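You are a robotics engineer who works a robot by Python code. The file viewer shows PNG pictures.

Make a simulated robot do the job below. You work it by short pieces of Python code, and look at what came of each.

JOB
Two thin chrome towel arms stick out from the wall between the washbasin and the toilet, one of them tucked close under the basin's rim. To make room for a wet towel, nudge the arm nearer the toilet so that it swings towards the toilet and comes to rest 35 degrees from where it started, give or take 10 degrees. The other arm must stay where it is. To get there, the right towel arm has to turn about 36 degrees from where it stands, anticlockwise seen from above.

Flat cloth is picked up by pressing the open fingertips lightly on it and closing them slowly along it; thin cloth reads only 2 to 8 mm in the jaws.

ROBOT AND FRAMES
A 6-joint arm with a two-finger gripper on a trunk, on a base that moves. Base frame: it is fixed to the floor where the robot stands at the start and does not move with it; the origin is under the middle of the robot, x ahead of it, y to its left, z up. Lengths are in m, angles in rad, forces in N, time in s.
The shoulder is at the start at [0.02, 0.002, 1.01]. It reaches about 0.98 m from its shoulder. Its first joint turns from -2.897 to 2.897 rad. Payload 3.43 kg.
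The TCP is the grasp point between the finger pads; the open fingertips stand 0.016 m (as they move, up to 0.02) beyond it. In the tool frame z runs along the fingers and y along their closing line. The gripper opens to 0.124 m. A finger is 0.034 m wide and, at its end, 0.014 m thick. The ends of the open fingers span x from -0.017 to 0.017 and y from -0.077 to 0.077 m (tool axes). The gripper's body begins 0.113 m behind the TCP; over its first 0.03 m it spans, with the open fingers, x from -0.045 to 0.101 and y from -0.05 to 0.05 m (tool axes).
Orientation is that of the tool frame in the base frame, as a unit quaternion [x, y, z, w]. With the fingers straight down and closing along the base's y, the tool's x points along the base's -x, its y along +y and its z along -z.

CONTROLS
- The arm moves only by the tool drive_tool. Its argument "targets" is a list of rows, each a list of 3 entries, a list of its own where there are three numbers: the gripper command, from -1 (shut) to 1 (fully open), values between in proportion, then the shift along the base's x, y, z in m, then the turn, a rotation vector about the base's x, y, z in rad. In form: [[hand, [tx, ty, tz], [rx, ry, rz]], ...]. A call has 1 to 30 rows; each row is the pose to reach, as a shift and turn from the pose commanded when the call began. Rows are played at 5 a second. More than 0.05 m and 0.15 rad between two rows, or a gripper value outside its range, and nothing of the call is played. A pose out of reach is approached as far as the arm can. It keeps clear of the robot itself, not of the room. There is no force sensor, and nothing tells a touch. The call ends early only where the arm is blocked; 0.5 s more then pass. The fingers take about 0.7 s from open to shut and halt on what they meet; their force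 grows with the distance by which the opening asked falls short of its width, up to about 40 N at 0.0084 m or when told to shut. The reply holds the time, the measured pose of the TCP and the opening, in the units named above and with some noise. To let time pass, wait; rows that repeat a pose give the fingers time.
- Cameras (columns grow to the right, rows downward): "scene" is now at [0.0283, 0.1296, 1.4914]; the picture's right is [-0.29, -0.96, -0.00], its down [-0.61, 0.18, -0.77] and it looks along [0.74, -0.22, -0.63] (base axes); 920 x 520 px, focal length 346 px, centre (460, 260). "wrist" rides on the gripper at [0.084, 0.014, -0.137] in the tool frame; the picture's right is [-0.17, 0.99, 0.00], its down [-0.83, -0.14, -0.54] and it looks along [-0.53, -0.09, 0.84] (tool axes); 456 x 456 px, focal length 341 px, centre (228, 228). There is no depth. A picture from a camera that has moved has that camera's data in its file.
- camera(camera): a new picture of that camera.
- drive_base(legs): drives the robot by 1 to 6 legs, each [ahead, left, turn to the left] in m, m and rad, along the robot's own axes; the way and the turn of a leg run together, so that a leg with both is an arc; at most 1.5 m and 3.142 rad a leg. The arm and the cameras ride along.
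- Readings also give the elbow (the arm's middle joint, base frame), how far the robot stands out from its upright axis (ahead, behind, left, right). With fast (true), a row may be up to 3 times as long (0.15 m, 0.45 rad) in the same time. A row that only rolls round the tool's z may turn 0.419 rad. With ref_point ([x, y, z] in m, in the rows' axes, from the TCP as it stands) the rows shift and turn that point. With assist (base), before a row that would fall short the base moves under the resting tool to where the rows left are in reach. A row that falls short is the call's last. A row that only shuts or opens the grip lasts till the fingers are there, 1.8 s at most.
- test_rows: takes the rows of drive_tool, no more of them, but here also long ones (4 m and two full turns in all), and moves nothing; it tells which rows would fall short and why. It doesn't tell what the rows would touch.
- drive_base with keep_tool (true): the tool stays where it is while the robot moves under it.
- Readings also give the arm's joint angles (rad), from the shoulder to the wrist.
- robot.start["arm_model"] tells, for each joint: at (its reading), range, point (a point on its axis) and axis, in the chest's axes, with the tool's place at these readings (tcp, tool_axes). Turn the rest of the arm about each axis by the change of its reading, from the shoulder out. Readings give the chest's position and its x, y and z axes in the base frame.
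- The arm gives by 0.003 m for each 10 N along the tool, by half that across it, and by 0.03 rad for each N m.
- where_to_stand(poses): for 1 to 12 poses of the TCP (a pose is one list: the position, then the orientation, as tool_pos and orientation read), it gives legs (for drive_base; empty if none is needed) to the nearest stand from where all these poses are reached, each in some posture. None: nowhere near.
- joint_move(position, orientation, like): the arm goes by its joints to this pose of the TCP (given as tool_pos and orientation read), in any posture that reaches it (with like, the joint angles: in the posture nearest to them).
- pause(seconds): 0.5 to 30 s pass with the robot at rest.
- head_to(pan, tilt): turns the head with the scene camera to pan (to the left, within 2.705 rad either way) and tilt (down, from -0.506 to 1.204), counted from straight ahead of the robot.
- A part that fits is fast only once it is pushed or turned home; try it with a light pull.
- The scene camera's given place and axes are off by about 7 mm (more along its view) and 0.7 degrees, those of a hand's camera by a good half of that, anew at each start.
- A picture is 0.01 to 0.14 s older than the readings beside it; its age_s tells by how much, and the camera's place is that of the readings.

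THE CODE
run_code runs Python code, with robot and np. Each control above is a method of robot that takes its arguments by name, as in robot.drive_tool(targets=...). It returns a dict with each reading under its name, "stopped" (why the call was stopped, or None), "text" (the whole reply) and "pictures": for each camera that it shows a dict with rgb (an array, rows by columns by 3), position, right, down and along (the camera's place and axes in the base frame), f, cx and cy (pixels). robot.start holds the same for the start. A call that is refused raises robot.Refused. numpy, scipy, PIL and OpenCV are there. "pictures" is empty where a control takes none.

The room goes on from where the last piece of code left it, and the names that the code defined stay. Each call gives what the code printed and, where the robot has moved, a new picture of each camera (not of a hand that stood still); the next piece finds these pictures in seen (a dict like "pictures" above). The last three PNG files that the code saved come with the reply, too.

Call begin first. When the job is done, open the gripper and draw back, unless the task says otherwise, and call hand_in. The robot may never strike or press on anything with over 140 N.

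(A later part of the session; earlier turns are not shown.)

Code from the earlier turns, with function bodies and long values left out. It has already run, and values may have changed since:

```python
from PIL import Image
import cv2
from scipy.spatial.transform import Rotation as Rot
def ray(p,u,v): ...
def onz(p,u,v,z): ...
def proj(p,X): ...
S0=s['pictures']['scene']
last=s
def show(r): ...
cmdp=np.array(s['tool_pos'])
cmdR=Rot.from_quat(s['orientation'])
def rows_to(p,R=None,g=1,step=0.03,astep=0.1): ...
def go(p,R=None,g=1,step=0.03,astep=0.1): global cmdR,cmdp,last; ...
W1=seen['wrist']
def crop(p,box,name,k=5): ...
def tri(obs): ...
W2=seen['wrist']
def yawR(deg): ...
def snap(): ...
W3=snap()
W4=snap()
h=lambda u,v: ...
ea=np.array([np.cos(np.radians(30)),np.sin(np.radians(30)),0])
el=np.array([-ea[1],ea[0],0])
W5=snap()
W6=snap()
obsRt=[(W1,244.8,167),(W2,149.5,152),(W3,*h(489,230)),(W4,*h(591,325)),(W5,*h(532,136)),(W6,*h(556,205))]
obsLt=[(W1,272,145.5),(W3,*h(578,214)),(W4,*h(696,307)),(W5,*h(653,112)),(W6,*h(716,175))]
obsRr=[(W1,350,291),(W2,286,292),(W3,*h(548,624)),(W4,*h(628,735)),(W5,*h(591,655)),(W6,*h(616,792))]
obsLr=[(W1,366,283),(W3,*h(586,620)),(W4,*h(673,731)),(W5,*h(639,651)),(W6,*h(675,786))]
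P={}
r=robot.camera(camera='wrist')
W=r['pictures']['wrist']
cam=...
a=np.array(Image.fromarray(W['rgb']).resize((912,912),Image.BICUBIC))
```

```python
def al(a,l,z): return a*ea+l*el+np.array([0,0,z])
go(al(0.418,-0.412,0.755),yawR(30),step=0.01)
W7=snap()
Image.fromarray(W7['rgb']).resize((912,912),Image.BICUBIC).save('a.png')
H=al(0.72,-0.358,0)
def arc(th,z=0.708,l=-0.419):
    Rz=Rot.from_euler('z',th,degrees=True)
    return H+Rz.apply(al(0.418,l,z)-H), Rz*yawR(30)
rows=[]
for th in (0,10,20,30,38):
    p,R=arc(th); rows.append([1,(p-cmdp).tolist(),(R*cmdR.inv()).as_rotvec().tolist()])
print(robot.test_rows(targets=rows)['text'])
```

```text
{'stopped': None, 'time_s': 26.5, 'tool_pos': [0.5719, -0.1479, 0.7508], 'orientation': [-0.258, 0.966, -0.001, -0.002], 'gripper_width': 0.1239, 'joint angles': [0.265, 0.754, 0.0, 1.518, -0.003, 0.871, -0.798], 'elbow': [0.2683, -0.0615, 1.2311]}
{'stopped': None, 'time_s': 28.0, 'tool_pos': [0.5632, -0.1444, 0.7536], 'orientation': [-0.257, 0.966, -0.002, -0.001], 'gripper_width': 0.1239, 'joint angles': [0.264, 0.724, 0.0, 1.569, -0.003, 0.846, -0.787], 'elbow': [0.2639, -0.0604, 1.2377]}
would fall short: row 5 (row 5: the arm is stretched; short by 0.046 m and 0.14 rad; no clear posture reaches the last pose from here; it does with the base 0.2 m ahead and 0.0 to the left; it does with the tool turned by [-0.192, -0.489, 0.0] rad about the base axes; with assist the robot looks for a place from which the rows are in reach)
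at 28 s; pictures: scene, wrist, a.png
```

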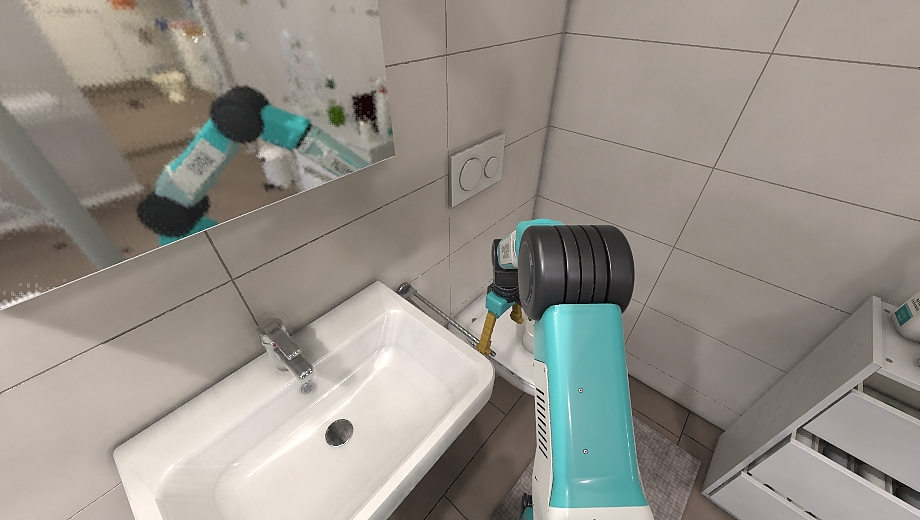

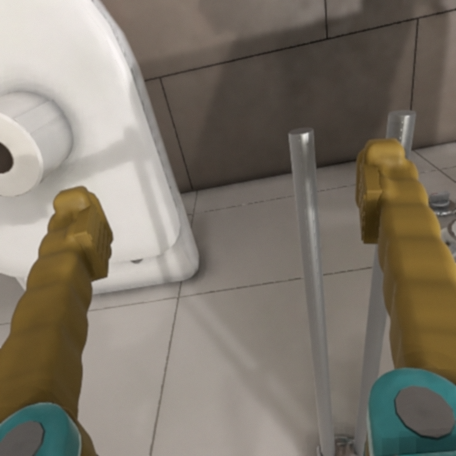

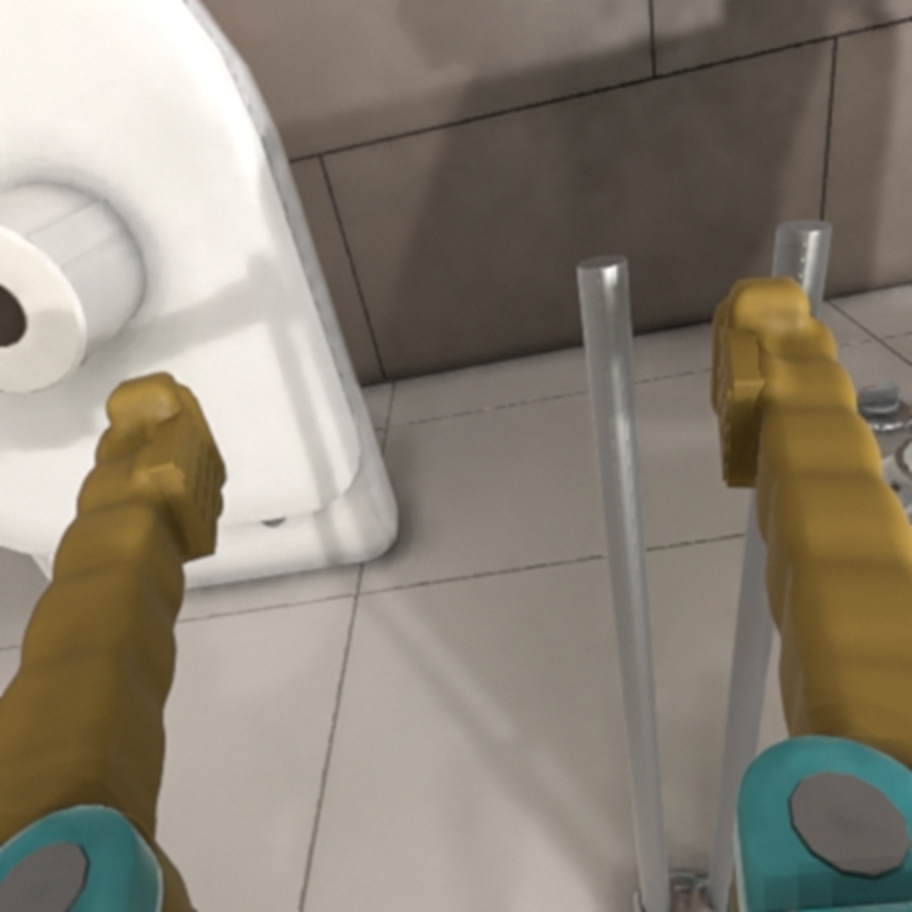

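```python
obsRt.append((W7,*h(602,264)));obsLt.append((W7,*h(804,228)))
for o in (obsRt,obsLt):
    X,e=tri(o);print(X,X@ea,X@el,e)
    X,e=tri(o[-3:]);print(X,X@ea,X@el,e)
for z in (0.71,0.72):
    for n,uv in [('Rt',(602,264)),('R',(634,600)),('Lt',(804,228)),('L',(752,620))]:
        x=onz(W7,*h(*uv),z);print(z,n,round(x@ea,4),round(x@el,4))
print(cmdp@ea,cmdp@el,np.array(last['tool_pos'])@el)
rows=[]
for th in (0,5,10,15,18):
    p,R=arc(th); rows.append([1,(p-cmdp).tolist(),(R*cmdR.inv()).as_rotvec().tolist()])
print(robot.test_rows(targets=rows)['text'])
rows=[]
for th in (15,20,30,38):
    p,R=arc(th,l=-0.338); rows.append([1,(p-cmdp).tolist(),(R*cmdR.inv()).as_rotvec().tolist()])
print(robot.test_rows(targets=rows)['text'])
```

```text
[ 0.52   -0.1179  0.7041] 0.39138320996790815 -0.3621043951061853 [[-2.6, -0.0], [1.0, 1.2], [1.7, 1.4], [-2.7, 0.7], [0.9, 2.3], [3.4, -2.6], [1.6, -5.2]]
[ 0.518  -0.1234  0.7256] 0.3869011591603393 -0.3658675348269997 [[-1.7, 1.1], [1.3, -1.2], [1.3, -0.2]]
[ 0.4933 -0.0718  0.7026] 0.39131033168686363 -0.3088306239917227 [[-1.9, -0.2], [2.1, 1.4], [-2.8, 0.9], [0.7, 3.1], [2.9, -1.6], [0.3, -4.9]]
[ 0.4934 -0.0785  0.7177] 0.38804693422724207 -0.3146829941970784 [[-2.0, 2.2], [1.5, -1.0], [1.8, -2.1]]
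0.71 Rt 0.3921 -0.3641
0.71 R 0.5174 -0.3595
0.71 Lt 0.3915 -0.312
0.71 L 0.5348 -0.3168
0.72 Rt 0.3888 -0.3656
0.72 R 0.5071 -0.3614
0.72 Lt 0.3882 -0.3165
0.72 L 0.5236 -0.3209
0.418 -0.4119999999999999 -0.4140351572197184
every row is in reach
every row is in reach
at 28 s; pictures: scene, wrist
```

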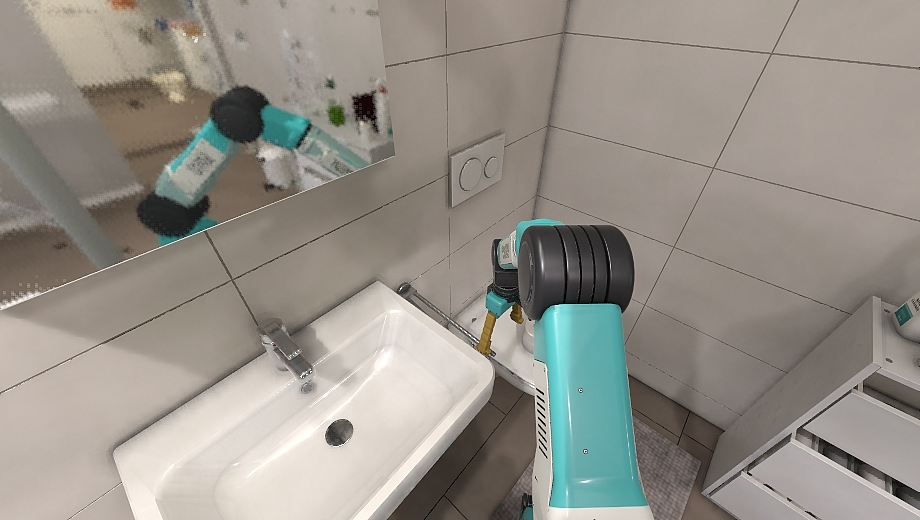

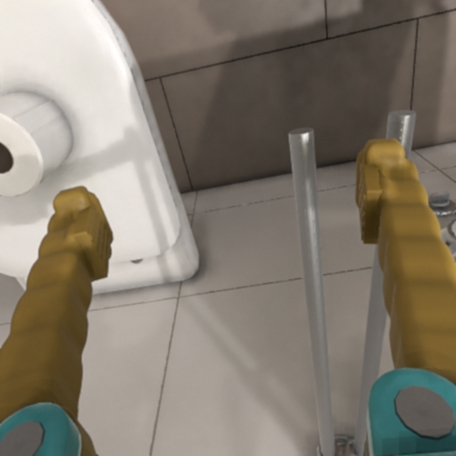

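```python
def path(poses,g=1):
    global cmdp,cmdR,last
    rows=[[g,(p-cmdp).tolist(),(R*cmdR.inv()).as_rotvec().tolist()] for p,R in poses]
    r=robot.drive_tool(targets=rows); last=r
    cmdp,cmdR=poses[-1]; show(r); return r
poses=[(al(0.418,-0.415,z),yawR(30)) for z in (0.755,0.745,0.735)]+[(al(0.418,-0.416,0.725),yawR(30)),(al(0.418,-0.418,0.716),yawR(30)),(al(0.418,-0.421,0.71),yawR(30))]
poses+=[arc(th,z=0.71,l=-0.421) for th in np.arange(1,7.1,1)]
path(poses)
W8=snap()
Image.fromarray(W8['rgb']).resize((912,912),Image.BICUBIC).save('a.png')
```

```text
{'stopped': None, 'time_s': 31.1, 'tool_pos': [0.5965, -0.1826, 0.7064], 'orientation': [-0.321, 0.947, 0.0, 0.001], 'gripper_width': 0.1239, 'joint angles': [0.314, 0.923, 0.0, 1.344, 0.0, 0.874, -0.963], 'elbow': [0.2947, -0.0833, 1.1815]}
{'stopped': None, 'time_s': 32.6, 'tool_pos': [0.598, -0.1817, 0.7075], 'orientation': [-0.318, 0.948, 0.0, -0.001], 'gripper_width': 0.1239, 'joint angles': [0.309, 0.922, 0.0, 1.353, 0.0, 0.869, -0.956], 'elbow': [0.2988, -0.0859, 1.1841]}
at 33 s; pictures: scene, wrist, a.png
```

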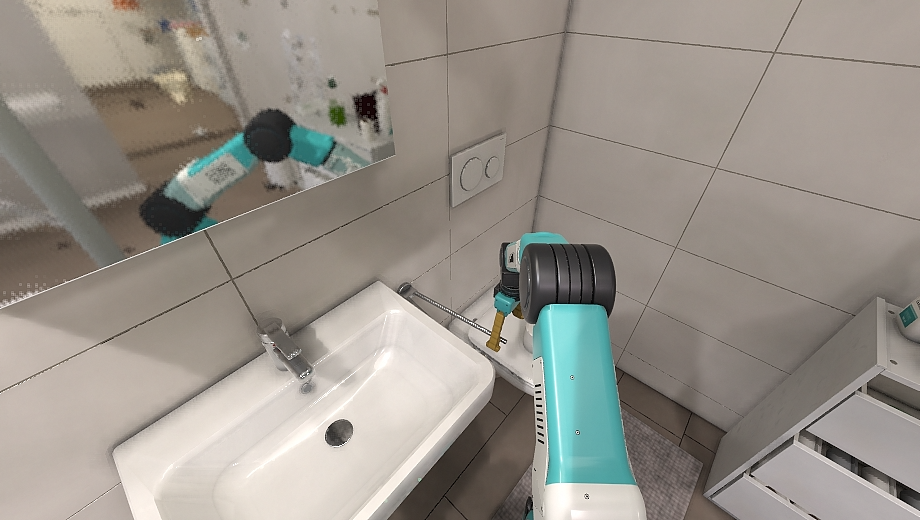

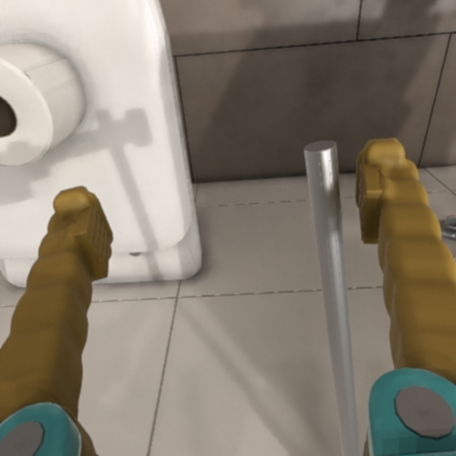

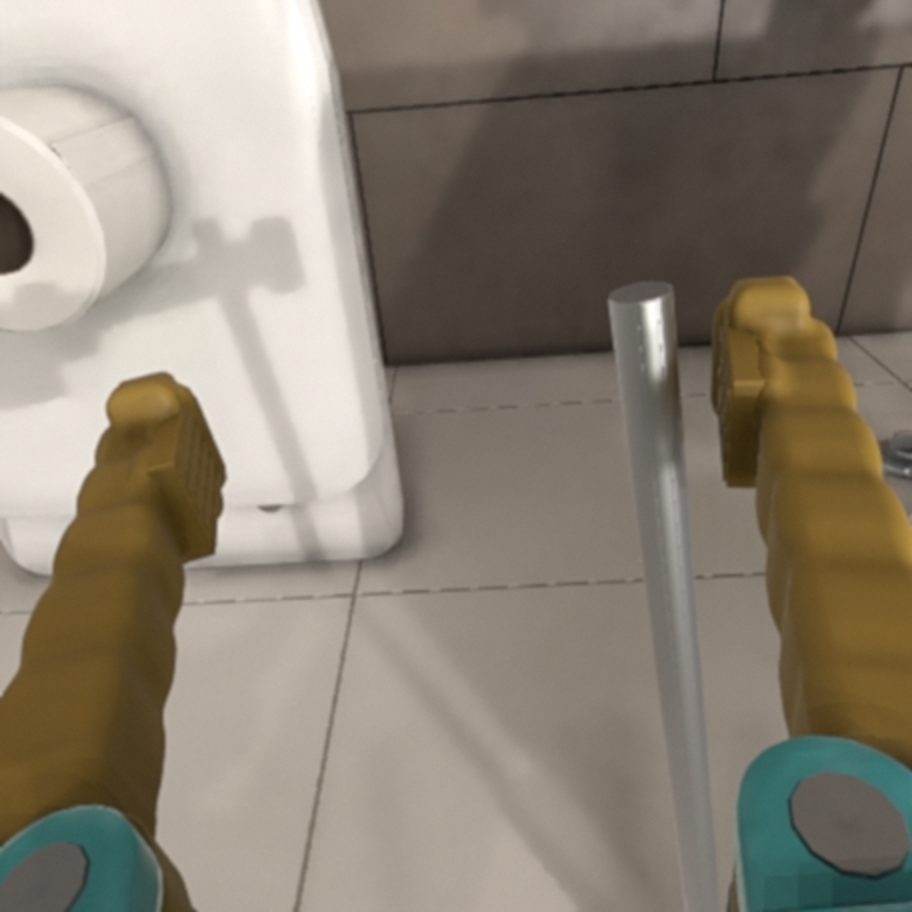

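```python
def ang(p,uv1,uv2,z=0.717):
    a=onz(p,*uv1,z);b=onz(p,*uv2,z)
    return round(np.degrees(np.arctan2(*(a-b)[[1,0]]))%360,1),a.round(4)
print('start R',ang(W6,h(556,205),h(616,792)),ang(W5,h(532,136),h(591,655)),ang(W4,h(591,325),h(628,735)),ang(W3,h(489,230),h(548,624)))
print('start L',ang(W6,h(716,175),h(675,786)),ang(W5,h(653,112),h(639,651)),ang(W4,h(696,307),h(673,731)),ang(W3,h(578,214),h(586,620)))
print('now',ang(W8,h(642,294),h(700,900)))
path([arc(th,z=0.71,l=-0.421) for th in np.arange(7.75,18.1,0.75)])
p,R=arc(17,z=0.71,l=-0.416)
go(p,R,step=0.005)
go(p+[0,0,0.09],R,step=0.015)
go(al(0.41,-0.40,0.90),yawR(35),step=0.015)
W9=snap()
Image.fromarray(W9['rgb']).resize((912,912),Image.BICUBIC).save('a.png')
```

```text
start R (np.float64(211.2), array([ 0.5203, -0.1221,  0.717 ])) (np.float64(211.0), array([ 0.5175, -0.1212,  0.717 ])) (np.float64(211.3), array([ 0.5144, -0.12  ,  0.717 ])) (np.float64(210.7), array([ 0.5164, -0.1222,  0.717 ]))
start L (np.float64(208.3), array([ 0.4943, -0.0788,  0.717 ])) (np.float64(207.7), array([ 0.4914, -0.0776,  0.717 ])) (np.float64(208.2), array([ 0.4884, -0.0764,  0.717 ])) (np.float64(207.2), array([ 0.4905, -0.0784,  0.717 ]))
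now (np.float64(221.0), array([ 0.5449, -0.1687,  0.717 ]))
{'stopped': None, 'time_s': 35.9, 'tool_pos': [0.6447, -0.217, 0.7088], 'orientation': [-0.399, 0.917, 0.0, -0.003], 'gripper_width': 0.1239, 'joint angles': [0.332, 1.091, 0.0, 1.021, -0.003, 1.033, -1.157], 'elbow': [0.3207, -0.102, 1.136]}
{'stopped': None, 'time_s': 36.9, 'tool_pos': [0.6423, -0.2029, 0.7072], 'orientation': [-0.401, 0.916, -0.005, 0.002], 'gripper_width': 0.1239, 'joint angles': [0.319, 1.044, 0.0, 1.107, -0.003, 0.984, -1.143], 'elbow': [0.3153, -0.0955, 1.1464]}
{'stopped': None, 'time_s': 38.7, 'tool_pos': [0.6378, -0.2135, 0.7972], 'orientation': [-0.399, 0.917, -0.001, 0.0], 'gripper_width': 0.1239, 'joint angles': [0.323, 0.927, 0.0, 1.079, -0.005, 1.136, -1.145], 'elbow': [0.2936, -0.0936, 1.1823]}
{'stopped': None, 'time_s': 41.3, 'tool_pos': [0.5531, -0.1434, 0.8983], 'orientation': [-0.3, 0.954, -0.002, -0.002], 'gripper_width': 0.1239, 'joint angles': [0.258, 0.49, 0.0, 1.529, -0.007, 1.122, -0.867], 'elbow': [0.2048, -0.0513, 1.2914]}
{'stopped': None, 'time_s': 42.8, 'tool_pos': [0.5533, -0.1442, 0.8967], 'orientation': [-0.301, 0.954, 0.0, -0.005], 'gripper_width': 0.1239, 'joint angles': [0.262, 0.496, 0.0, 1.529, -0.007, 1.124, -0.874], 'elbow': [0.2079, -0.0491, 1.2879]}
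at 43 s; pictures: scene, wrist, a.png
```

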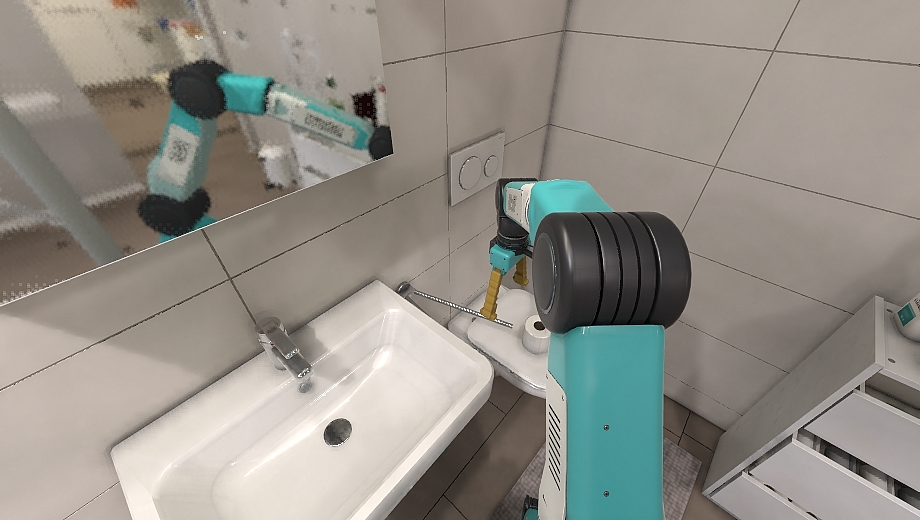

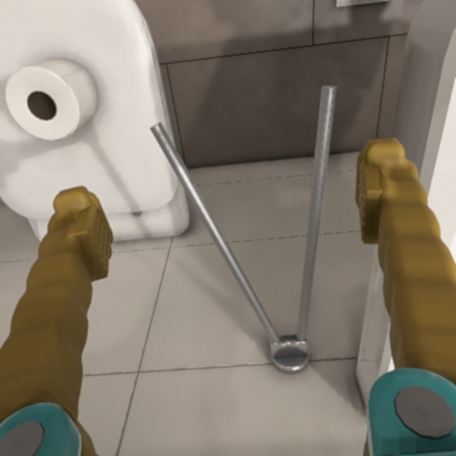

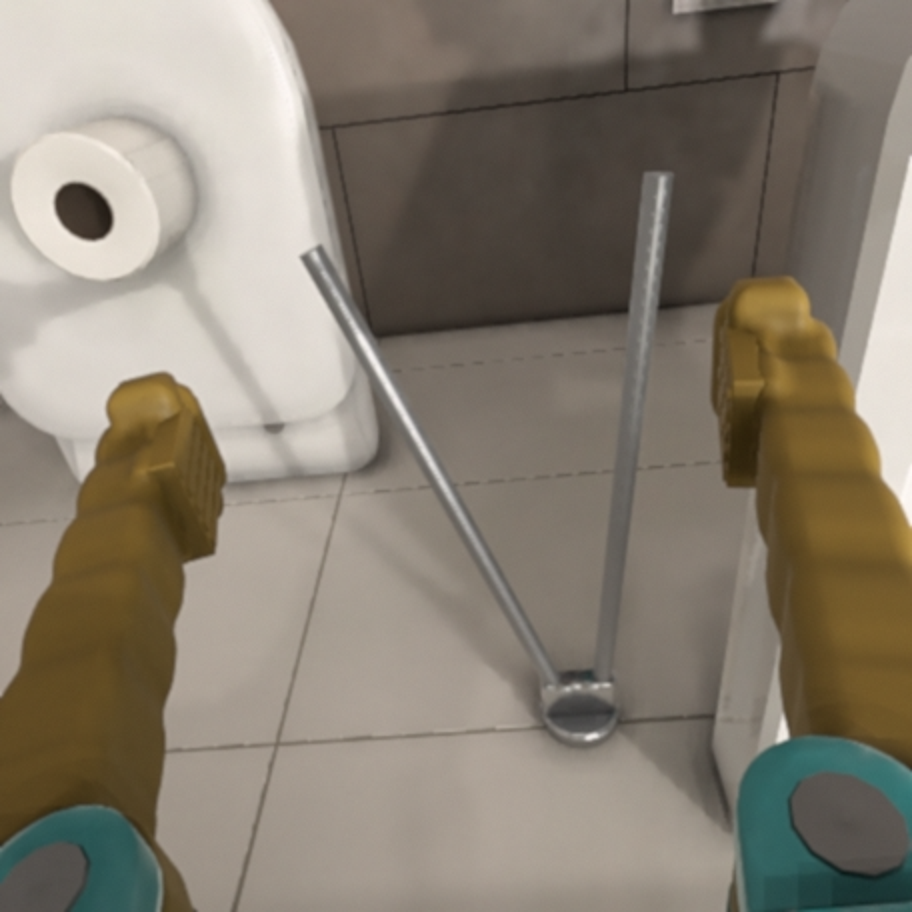

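```python
aR,tR=ang(W9,h(312,255),h(554,682)); print('R',aR,tR,'turned',aR-211.1)
print('L',ang(W9,h(658,175),h(603,678)))
robot.drive_tool(targets=[[-1,[0,0,0],[0,0,0]]])
# shut fingertips: TCP 0.0215 on the basin side of the rod's centre line at contact
def arc2(A,z,off=0.0205,r=0.295):
    d=np.array([np.cos(np.radians(A)),np.sin(np.radians(A)),0]); n=np.array([d[1],-d[0],0])
    return Hh+r*d+off*n+[0,0,z], yawR(A-180)
d=np.array([np.cos(np.radians(aR)),np.sin(np.radians(aR)),0])
t0=np.array([0.517,-0.1215,0]); d0=np.array([np.cos(np.radians(211.1)),np.sin(np.radians(211.1)),0])
k=np.linalg.lstsq(np.c_[d0[:2],-d[:2]],(tR-t0)[:2],rcond=None)[0]; Hh=t0+k[0]*d0; print('hinge',Hh,k)
Hh=np.array([tR[0],tR[1],0])-0.328*d; print(Hh)
p,R=arc2(aR,0.78,off=0.05); print(p)
go(p,R,g=-1,step=0.015)
W10=snap()
```

```text
R 230.2 [ 0.5855 -0.2013  0.717 ] turned 19.099999999999994
L (np.float64(207.9), array([ 0.4868, -0.0763,  0.717 ]))
hinge [0.78838459 0.04220965 0.        ] [-0.31693919 -0.31695285]
[0.79545598 0.050697   0.        ]
[ 0.56820944 -0.14394116  0.78      ]
{'stopped': None, 'time_s': 46.5, 'tool_pos': [0.5676, -0.1433, 0.7793], 'orientation': [-0.428, 0.904, -0.001, 0.0], 'gripper_width': 0.0, 'joint angles': [0.258, 0.695, 0.0, 1.545, -0.003, 0.902, -1.141], 'elbow': [0.2553, -0.0567, 1.2429]}
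{'stopped': None, 'time_s': 48.0, 'tool_pos': [0.5647, -0.1441, 0.7765], 'orientation': [-0.425, 0.905, 0.0, -0.001], 'gripper_width': 0.0, 'joint angles': [0.262, 0.693, 0.0, 1.555, -0.002, 0.897, -1.141], 'elbow': [0.2551, -0.0597, 1.2475]}
at 48 s; pictures: scene, wrist
```

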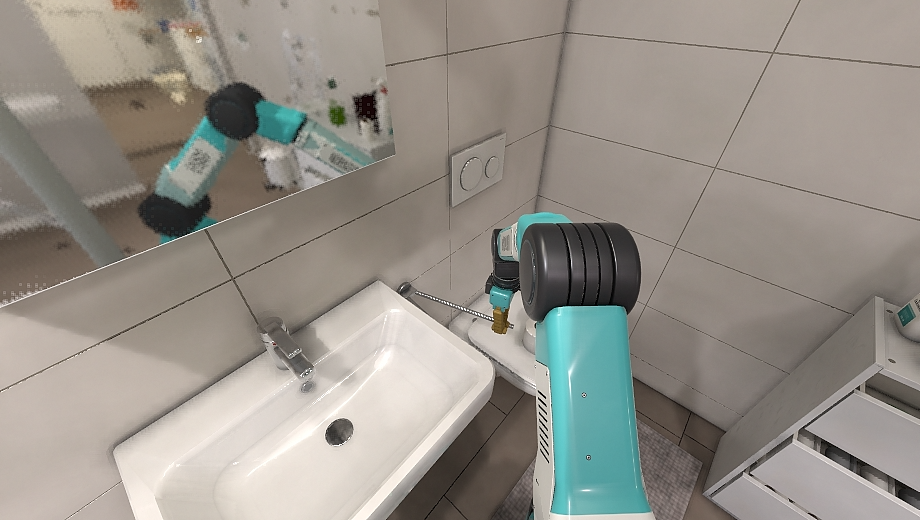

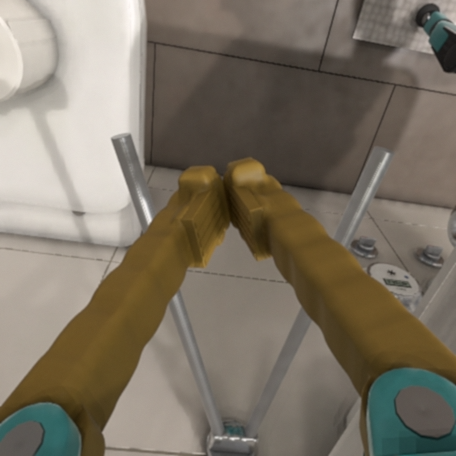

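```python
p,R=arc2(aR,0.714,off=0.05)
go(p,R,g=-1,step=0.012)
poses=[arc2(aR,0.714,off=o) for o in (0.044,0.038,0.032,0.027)]+[arc2(A,0.714,off=0.027) for A in np.linspace(aR+0.7,244.5,21)]+[arc2(244.5,0.714,off=o) for o in (0.027,0.035,0.045)]
path(poses,g=-1)
p,R=poses[-1]
go(p+[0,0,0.09],R,g=-1,step=0.015)
go(al(0.41,-0.42,0.92),yawR(40),g=-1,step=0.015)
robot.drive_tool(targets=[[1,[0,0,0],[0,0,0]]])
W11=snap()
Image.fromarray(W11['rgb']).resize((912,912),Image.BICUBIC).save('a.png')
```

```text
{'stopped': None, 'time_s': 49.7, 'tool_pos': [0.5648, -0.1446, 0.7115], 'orientation': [-0.425, 0.905, 0.002, -0.004], 'gripper_width': 0.0, 'joint angles': [0.257, 0.81, 0.0, 1.548, 0.0, 0.789, -1.136], 'elbow': [0.28, -0.071, 1.22]}
{'stopped': None, 'time_s': 56.0, 'tool_pos': [0.6303, -0.1908, 0.7132], 'orientation': [-0.533, 0.846, -0.002, -0.001], 'gripper_width': 0.0, 'joint angles': [0.311, 0.993, 0.0, 1.189, 0.0, 0.955, -1.44], 'elbow': [0.3088, -0.0883, 1.163]}
{'stopped': None, 'time_s': 57.9, 'tool_pos': [0.6311, -0.1967, 0.8036], 'orientation': [-0.534, 0.845, -0.002, 0.0], 'gripper_width': 0.0, 'joint angles': [0.309, 0.871, 0.0, 1.157, -0.002, 1.108, -1.438], 'elbow': [0.2898, -0.0888, 1.2005]}
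{'stopped': None, 'time_s': 60.4, 'tool_pos': [0.57, -0.1558, 0.9192], 'orientation': [-0.34, 0.94, -0.003, -0.002], 'gripper_width': 0.0, 'joint angles': [0.278, 0.511, 0.0, 1.44, -0.005, 1.187, -0.974], 'elbow': [0.2157, -0.0525, 1.2856]}
{'stopped': None, 'time_s': 63.4, 'tool_pos': [0.5651, -0.159, 0.9179], 'orientation': [-0.344, 0.939, -0.001, -0.002], 'gripper_width': 0.124, 'joint angles': [0.283, 0.511, 0.0, 1.445, -0.003, 1.185, -0.986], 'elbow': [0.2045, -0.0542, 1.2869]}
at 63 s; pictures: scene, wrist, a.png
```

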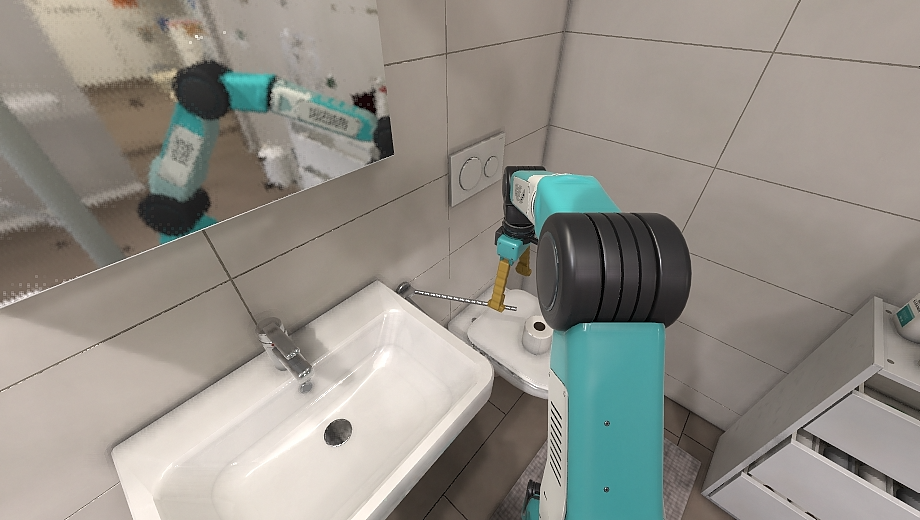

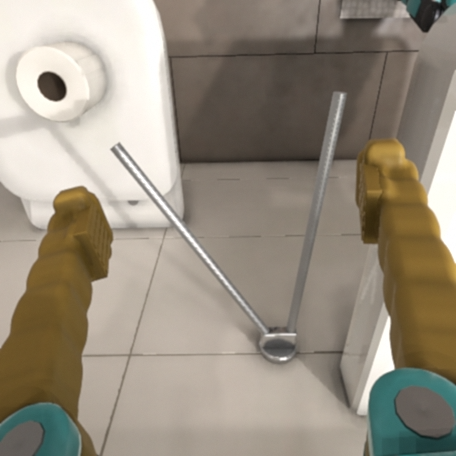

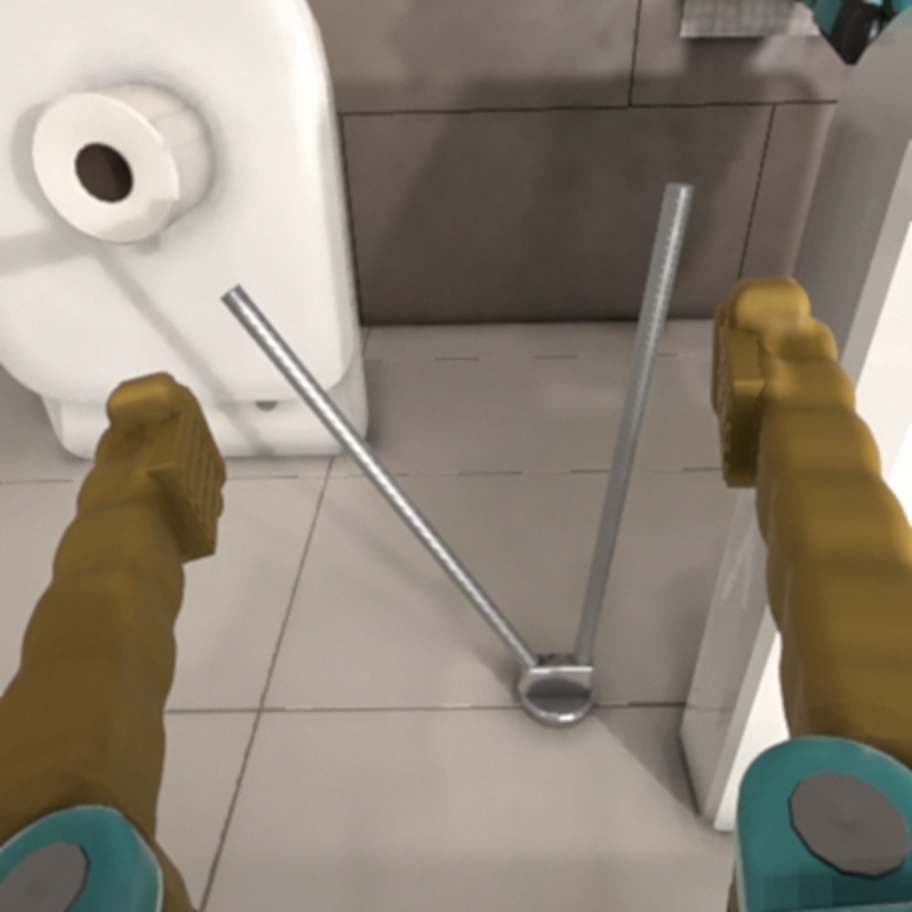

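```python
aR,tR=ang(W11,h(231,293),h(533,663)); print('R',aR,tR,'turned',aR-211.1)
print('L',ang(W11,h(679,186),h(583,662)))
go([0.50,-0.16,1.0],yawR(30),step=0.02)
go([0.40,-0.16,1.06],yawR(20),step=0.02)
robot.pause(seconds=4)
W12=snap()
Image.fromarray(W12['rgb']).resize((912,912),Image.BICUBIC).save('a.png')
```

```text
R 242.4 [ 0.6499 -0.2418  0.717 ] turned 31.30000000000001
L (np.float64(208.5), array([ 0.494 , -0.0803,  0.717 ]))
{'stopped': None, 'time_s': 65.2, 'tool_pos': [0.4946, -0.1628, 0.9992], 'orientation': [-0.258, 0.966, -0.002, -0.001], 'gripper_width': 0.124, 'joint angles': [0.321, 0.267, 0.0, 1.578, -0.003, 1.293, -0.846], 'elbow': [0.1359, -0.0412, 1.3261]}
{'stopped': None, 'time_s': 66.9, 'tool_pos': [0.3982, -0.1616, 1.0598], 'orientation': [-0.173, 0.985, 0.001, 0.001], 'gripper_width': 0.124, 'joint angles': [0.401, -0.023, 0.0, 1.773, 0.002, 1.389, -0.752], 'elbow': [0.0451, -0.0083, 1.3503]}
{'stopped': None, 'time_s': 72.4, 'tool_pos': [0.4018, -0.163, 1.0587], 'orientation': [-0.174, 0.985, -0.001, 0.002], 'gripper_width': 0.124, 'joint angles': [0.4, -0.031, 0.0, 1.778, -0.002, 1.391, -0.75], 'elbow': [0.0499, -0.0098, 1.3484]}
at 72 s; pictures: scene, wrist, a.png
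```

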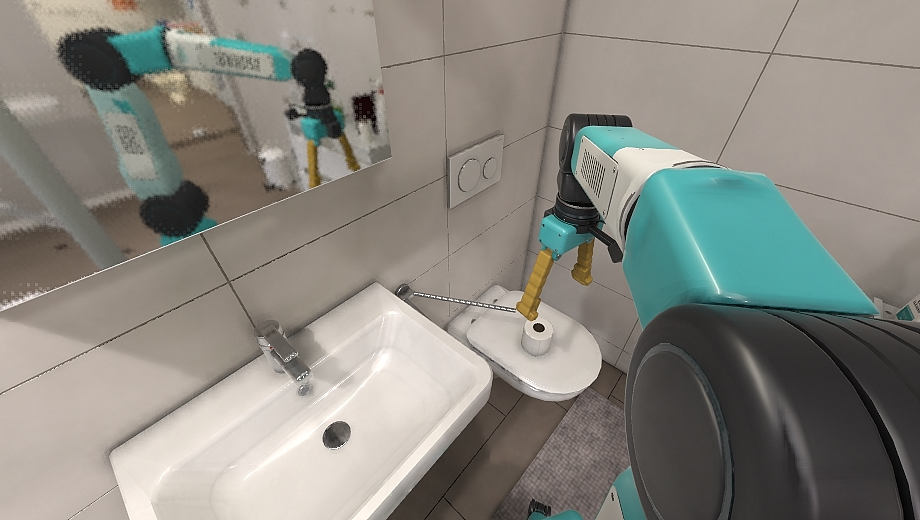

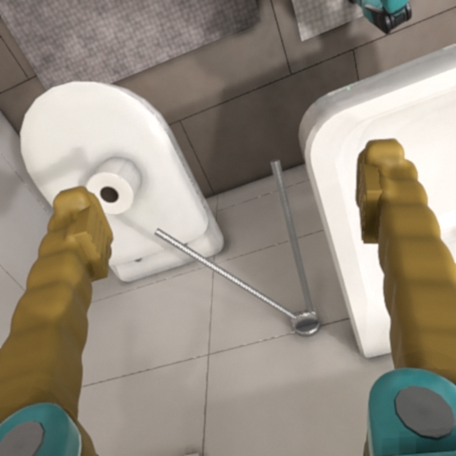

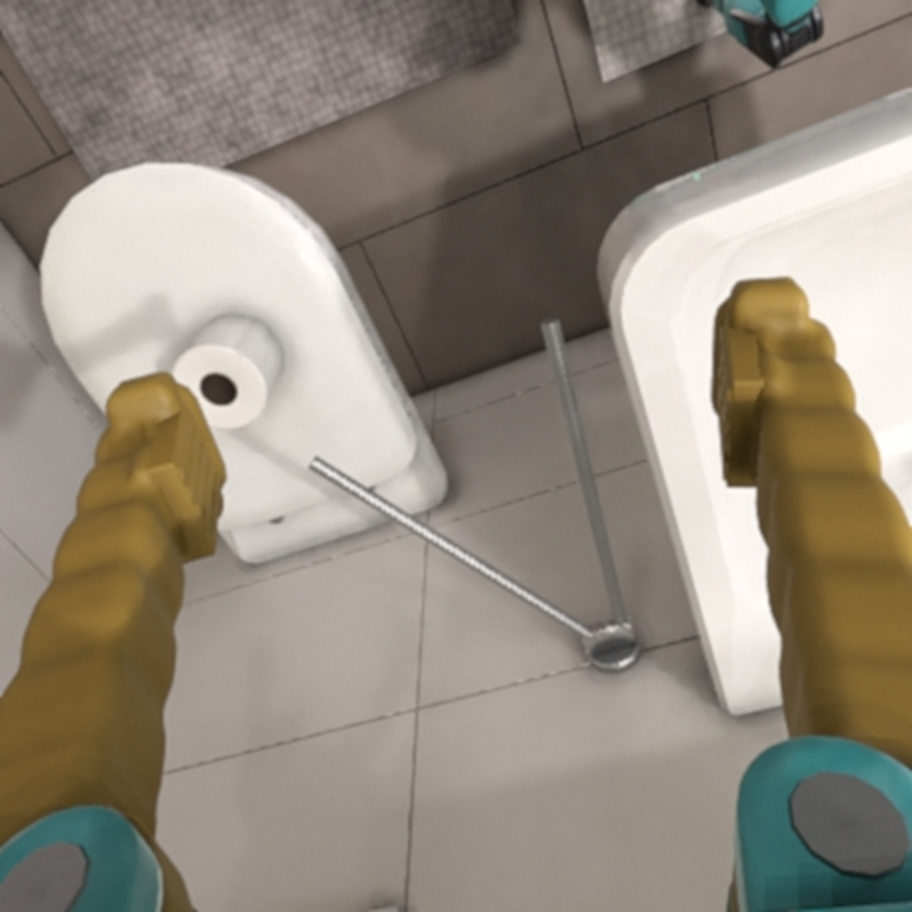

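```python
print('R',ang(W12,h(313,463),h(589,633)),'L',ang(W12,h(550,323),h(620,622)))
robot.drive_tool(targets=[[-1,[0,0,0],[0,0,0]]])
go([0.55,-0.17,0.93],yawR(45),g=-1,step=0.02)
p,R=arc2(244.5,0.79,off=0.055); go(p,R,g=-1,step=0.015)
p,R=arc2(244.5,0.714,off=0.055); go(p,R,g=-1,step=0.012)
poses=[arc2(244.5,0.714,off=o) for o in (0.048,0.041,0.035,0.031,0.027)]+[arc2(A,0.714,off=0.027) for A in np.linspace(245,248.5,7)]+[arc2(248.5,0.714,off=o) for o in (0.027,0.035,0.045)]
path(poses,g=-1)
p,R=poses[-1]
go(p+[0,0,0.09],R,g=-1,step=0.015)
go(al(0.41,-0.42,0.92),yawR(40),g=-1,step=0.015)
robot.drive_tool(targets=[[1,[0,0,0],[0,0,0]]])
W13=snap()
Image.fromarray(W13['rgb']).resize((912,912),Image.BICUBIC).save('a.png')
```

```text
R (np.float64(241.6), array([ 0.6475, -0.24  ,  0.717 ])) L (np.float64(206.8), array([ 0.4913, -0.0758,  0.717 ]))
{'stopped': None, 'time_s': 77.0, 'tool_pos': [0.5537, -0.1723, 0.9284], 'orientation': [-0.383, 0.924, -0.002, -0.001], 'gripper_width': 0.0, 'joint angles': [0.309, 0.478, 0.0, 1.468, -0.007, 1.192, -1.096], 'elbow': [0.2007, -0.0564, 1.2914]}
{'stopped': None, 'time_s': 79.9, 'tool_pos': [0.6196, -0.1893, 0.7865], 'orientation': [-0.535, 0.845, 0.0, -0.001], 'gripper_width': 0.0, 'joint angles': [0.307, 0.857, 0.0, 1.234, -0.002, 1.051, -1.438], 'elbow': [0.288, -0.0843, 1.2033]}
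{'stopped': None, 'time_s': 82.1, 'tool_pos': [0.6195, -0.1943, 0.7122], 'orientation': [-0.535, 0.845, -0.001, 0.0], 'gripper_width': 0.0, 'joint angles': [0.314, 0.974, 0.0, 1.237, -0.002, 0.929, -1.442], 'elbow': [0.3072, -0.09, 1.1666]}
{'stopped': None, 'time_s': 86.2, 'tool_pos': [0.6424, -0.2111, 0.7125], 'orientation': [-0.562, 0.827, 0.001, -0.001], 'gripper_width': 0.0, 'joint angles': [0.323, 1.049, 0.0, 1.086, -0.002, 1.005, -1.518], 'elbow': [0.315, -0.1012, 1.1458]}
{'stopped': None, 'time_s': 87.9, 'tool_pos': [0.6427, -0.2082, 0.8015], 'orientation': [-0.562, 0.827, 0.0, 0.0], 'gripper_width': 0.0, 'joint angles': [0.323, 0.937, 0.0, 1.045, -0.003, 1.157, -1.518], 'elbow': [0.295, -0.0881, 1.1799]}
{'stopped': None, 'time_s': 90.4, 'tool_pos': [0.5644, -0.1654, 0.9198], 'orientation': [-0.341, 0.94, -0.003, 0.002], 'gripper_width': 0.0, 'joint angles': [0.286, 0.515, 0.0, 1.438, -0.007, 1.182, -0.983], 'elbow': [0.2144, -0.0566, 1.2882]}
{'stopped': None, 'time_s': 93.4, 'tool_pos': [0.5633, -0.1573, 0.9177], 'orientation': [-0.345, 0.938, -0.002, 0.0], 'gripper_width': 0.1235, 'joint angles': [0.284, 0.513, 0.0, 1.443, -0.005, 1.183, -0.99], 'elbow': [0.2089, -0.0513, 1.2828]}
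at 93 s; pictures: scene, wrist, a.png
```

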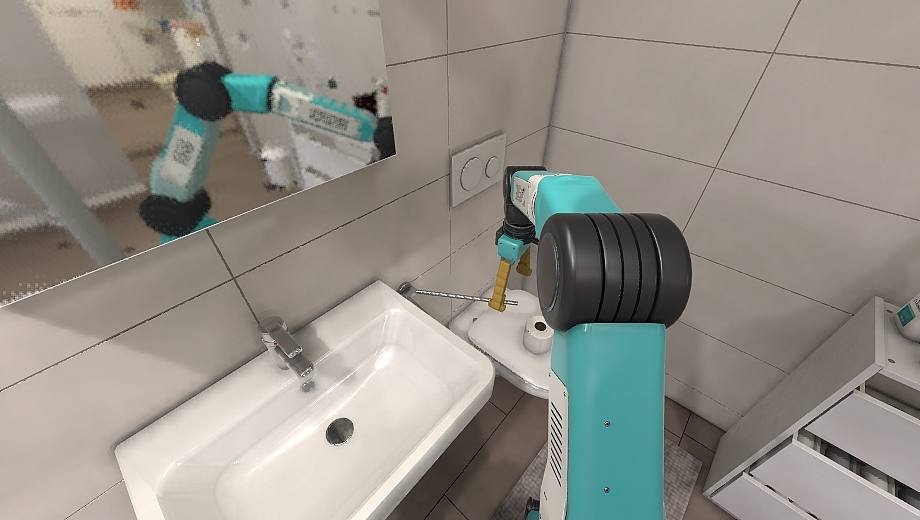

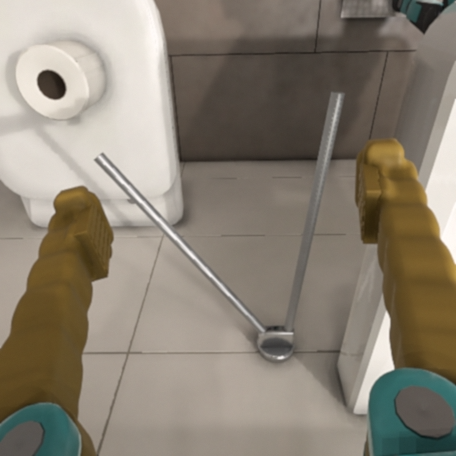

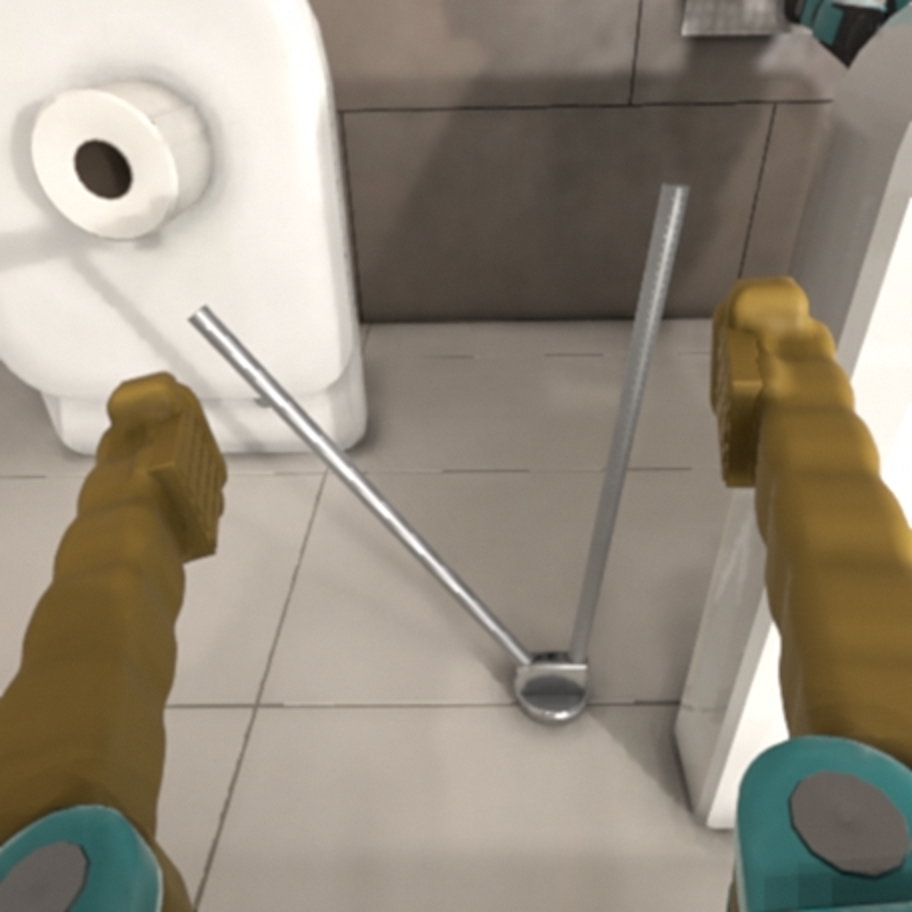

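```python
aR,tR=ang(W13,h(198,314),h(528,661)); print('R',aR,tR,'turned',aR-211.1)
print('L',ang(W13,h(675,187),h(578,660)))
go([0.50,-0.16,1.0],yawR(30),step=0.02)
go([0.40,-0.14,1.06],yawR(20),step=0.02)
robot.pause(seconds=4)
W14=snap()
a=np.array(Image.fromarray(W14['rgb']).resize((912,912),Image.BICUBIC))
for X,c in [(tR,(255,0,0)),([0.492,-0.078,0.717],(0,0,255))]:
    cv2.circle(a,tuple(int(v) for v in proj(W14,X)*2),14,c,1)
Image.fromarray(a).save('a.png')
```

```text
R 246.0 [ 0.6681 -0.2501  0.717 ] turned 34.900000000000006
L (np.float64(208.3), array([ 0.4928, -0.0785,  0.717 ]))
{'stopped': None, 'time_s': 95.1, 'tool_pos': [0.4987, -0.1614, 0.9954], 'orientation': [-0.259, 0.966, -0.001, -0.002], 'gripper_width': 0.1228, 'joint angles': [0.323, 0.274, 0.0, 1.576, -0.003, 1.295, -0.852], 'elbow': [0.1397, -0.0393, 1.3257]}
{'stopped': None, 'time_s': 96.9, 'tool_pos': [0.3977, -0.1372, 1.0593], 'orientation': [-0.171, 0.985, -0.001, 0.0], 'gripper_width': 0.1236, 'joint angles': [0.358, -0.047, 0.0, 1.798, -0.002, 1.389, -0.707], 'elbow': [0.0404, -0.0026, 1.3483]}
{'stopped': None, 'time_s': 102.4, 'tool_pos': [0.3971, -0.1376, 1.0578], 'orientation': [-0.173, 0.985, 0.0, 0.001], 'gripper_width': 0.1236, 'joint angles': [0.349, -0.052, 0.0, 1.806, -0.002, 1.388, -0.698], 'elbow': [0.038, -0.0062, 1.3512]}
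at 102 s; pictures: scene, wrist, a.png
```

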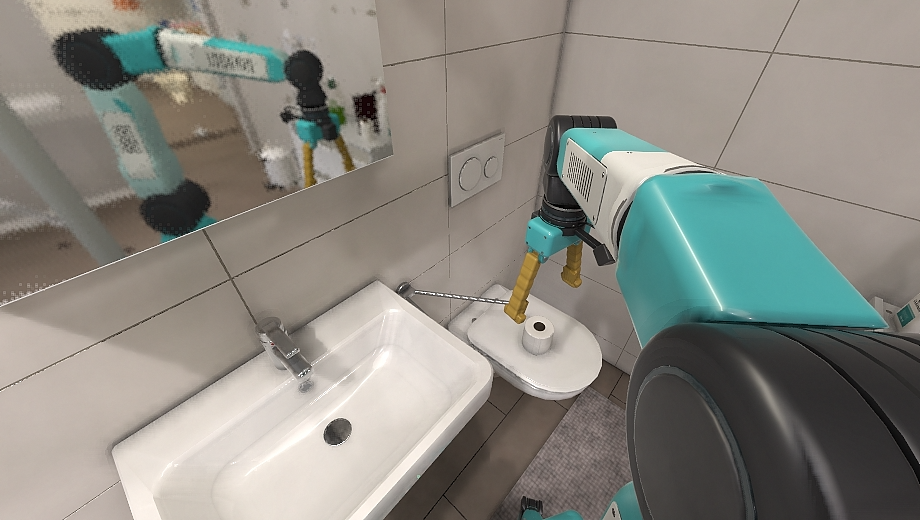

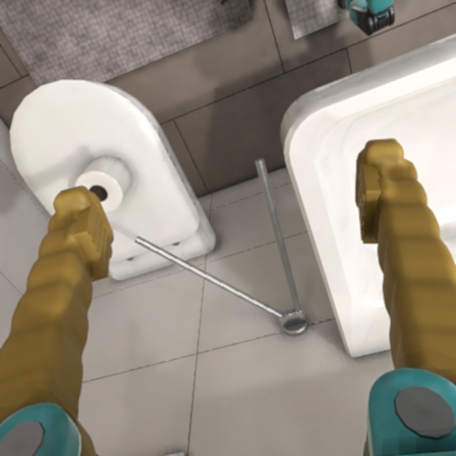

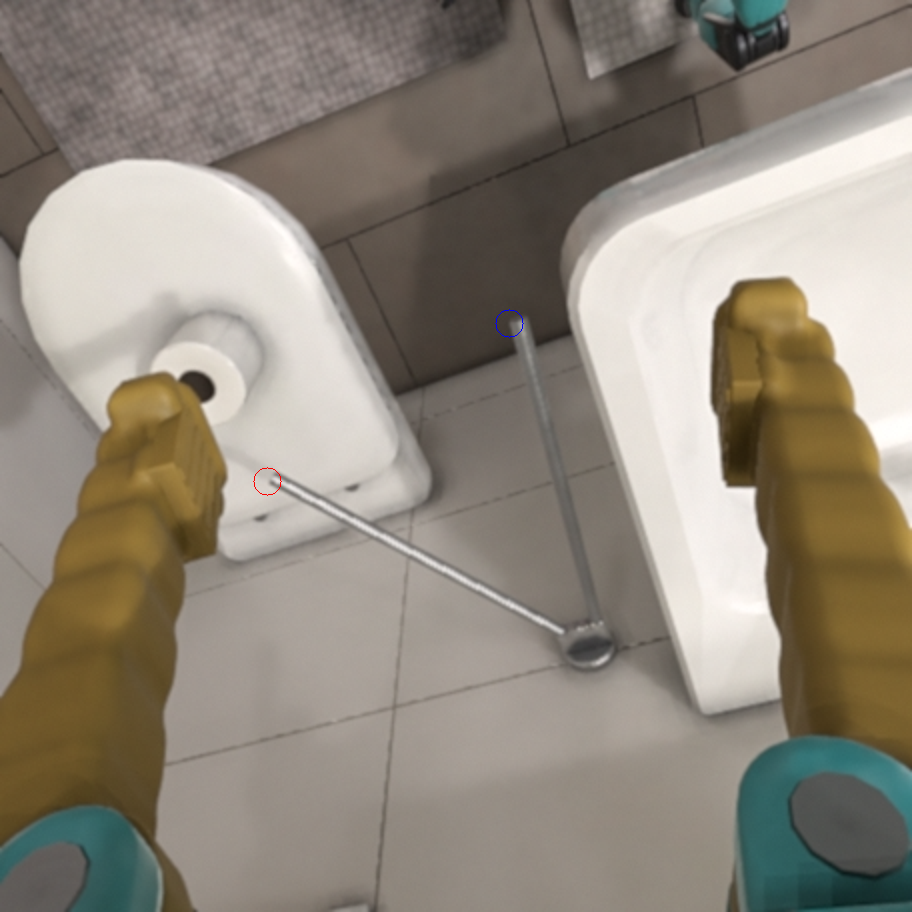

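Request:
hand_in()

```text
Handed in.
```

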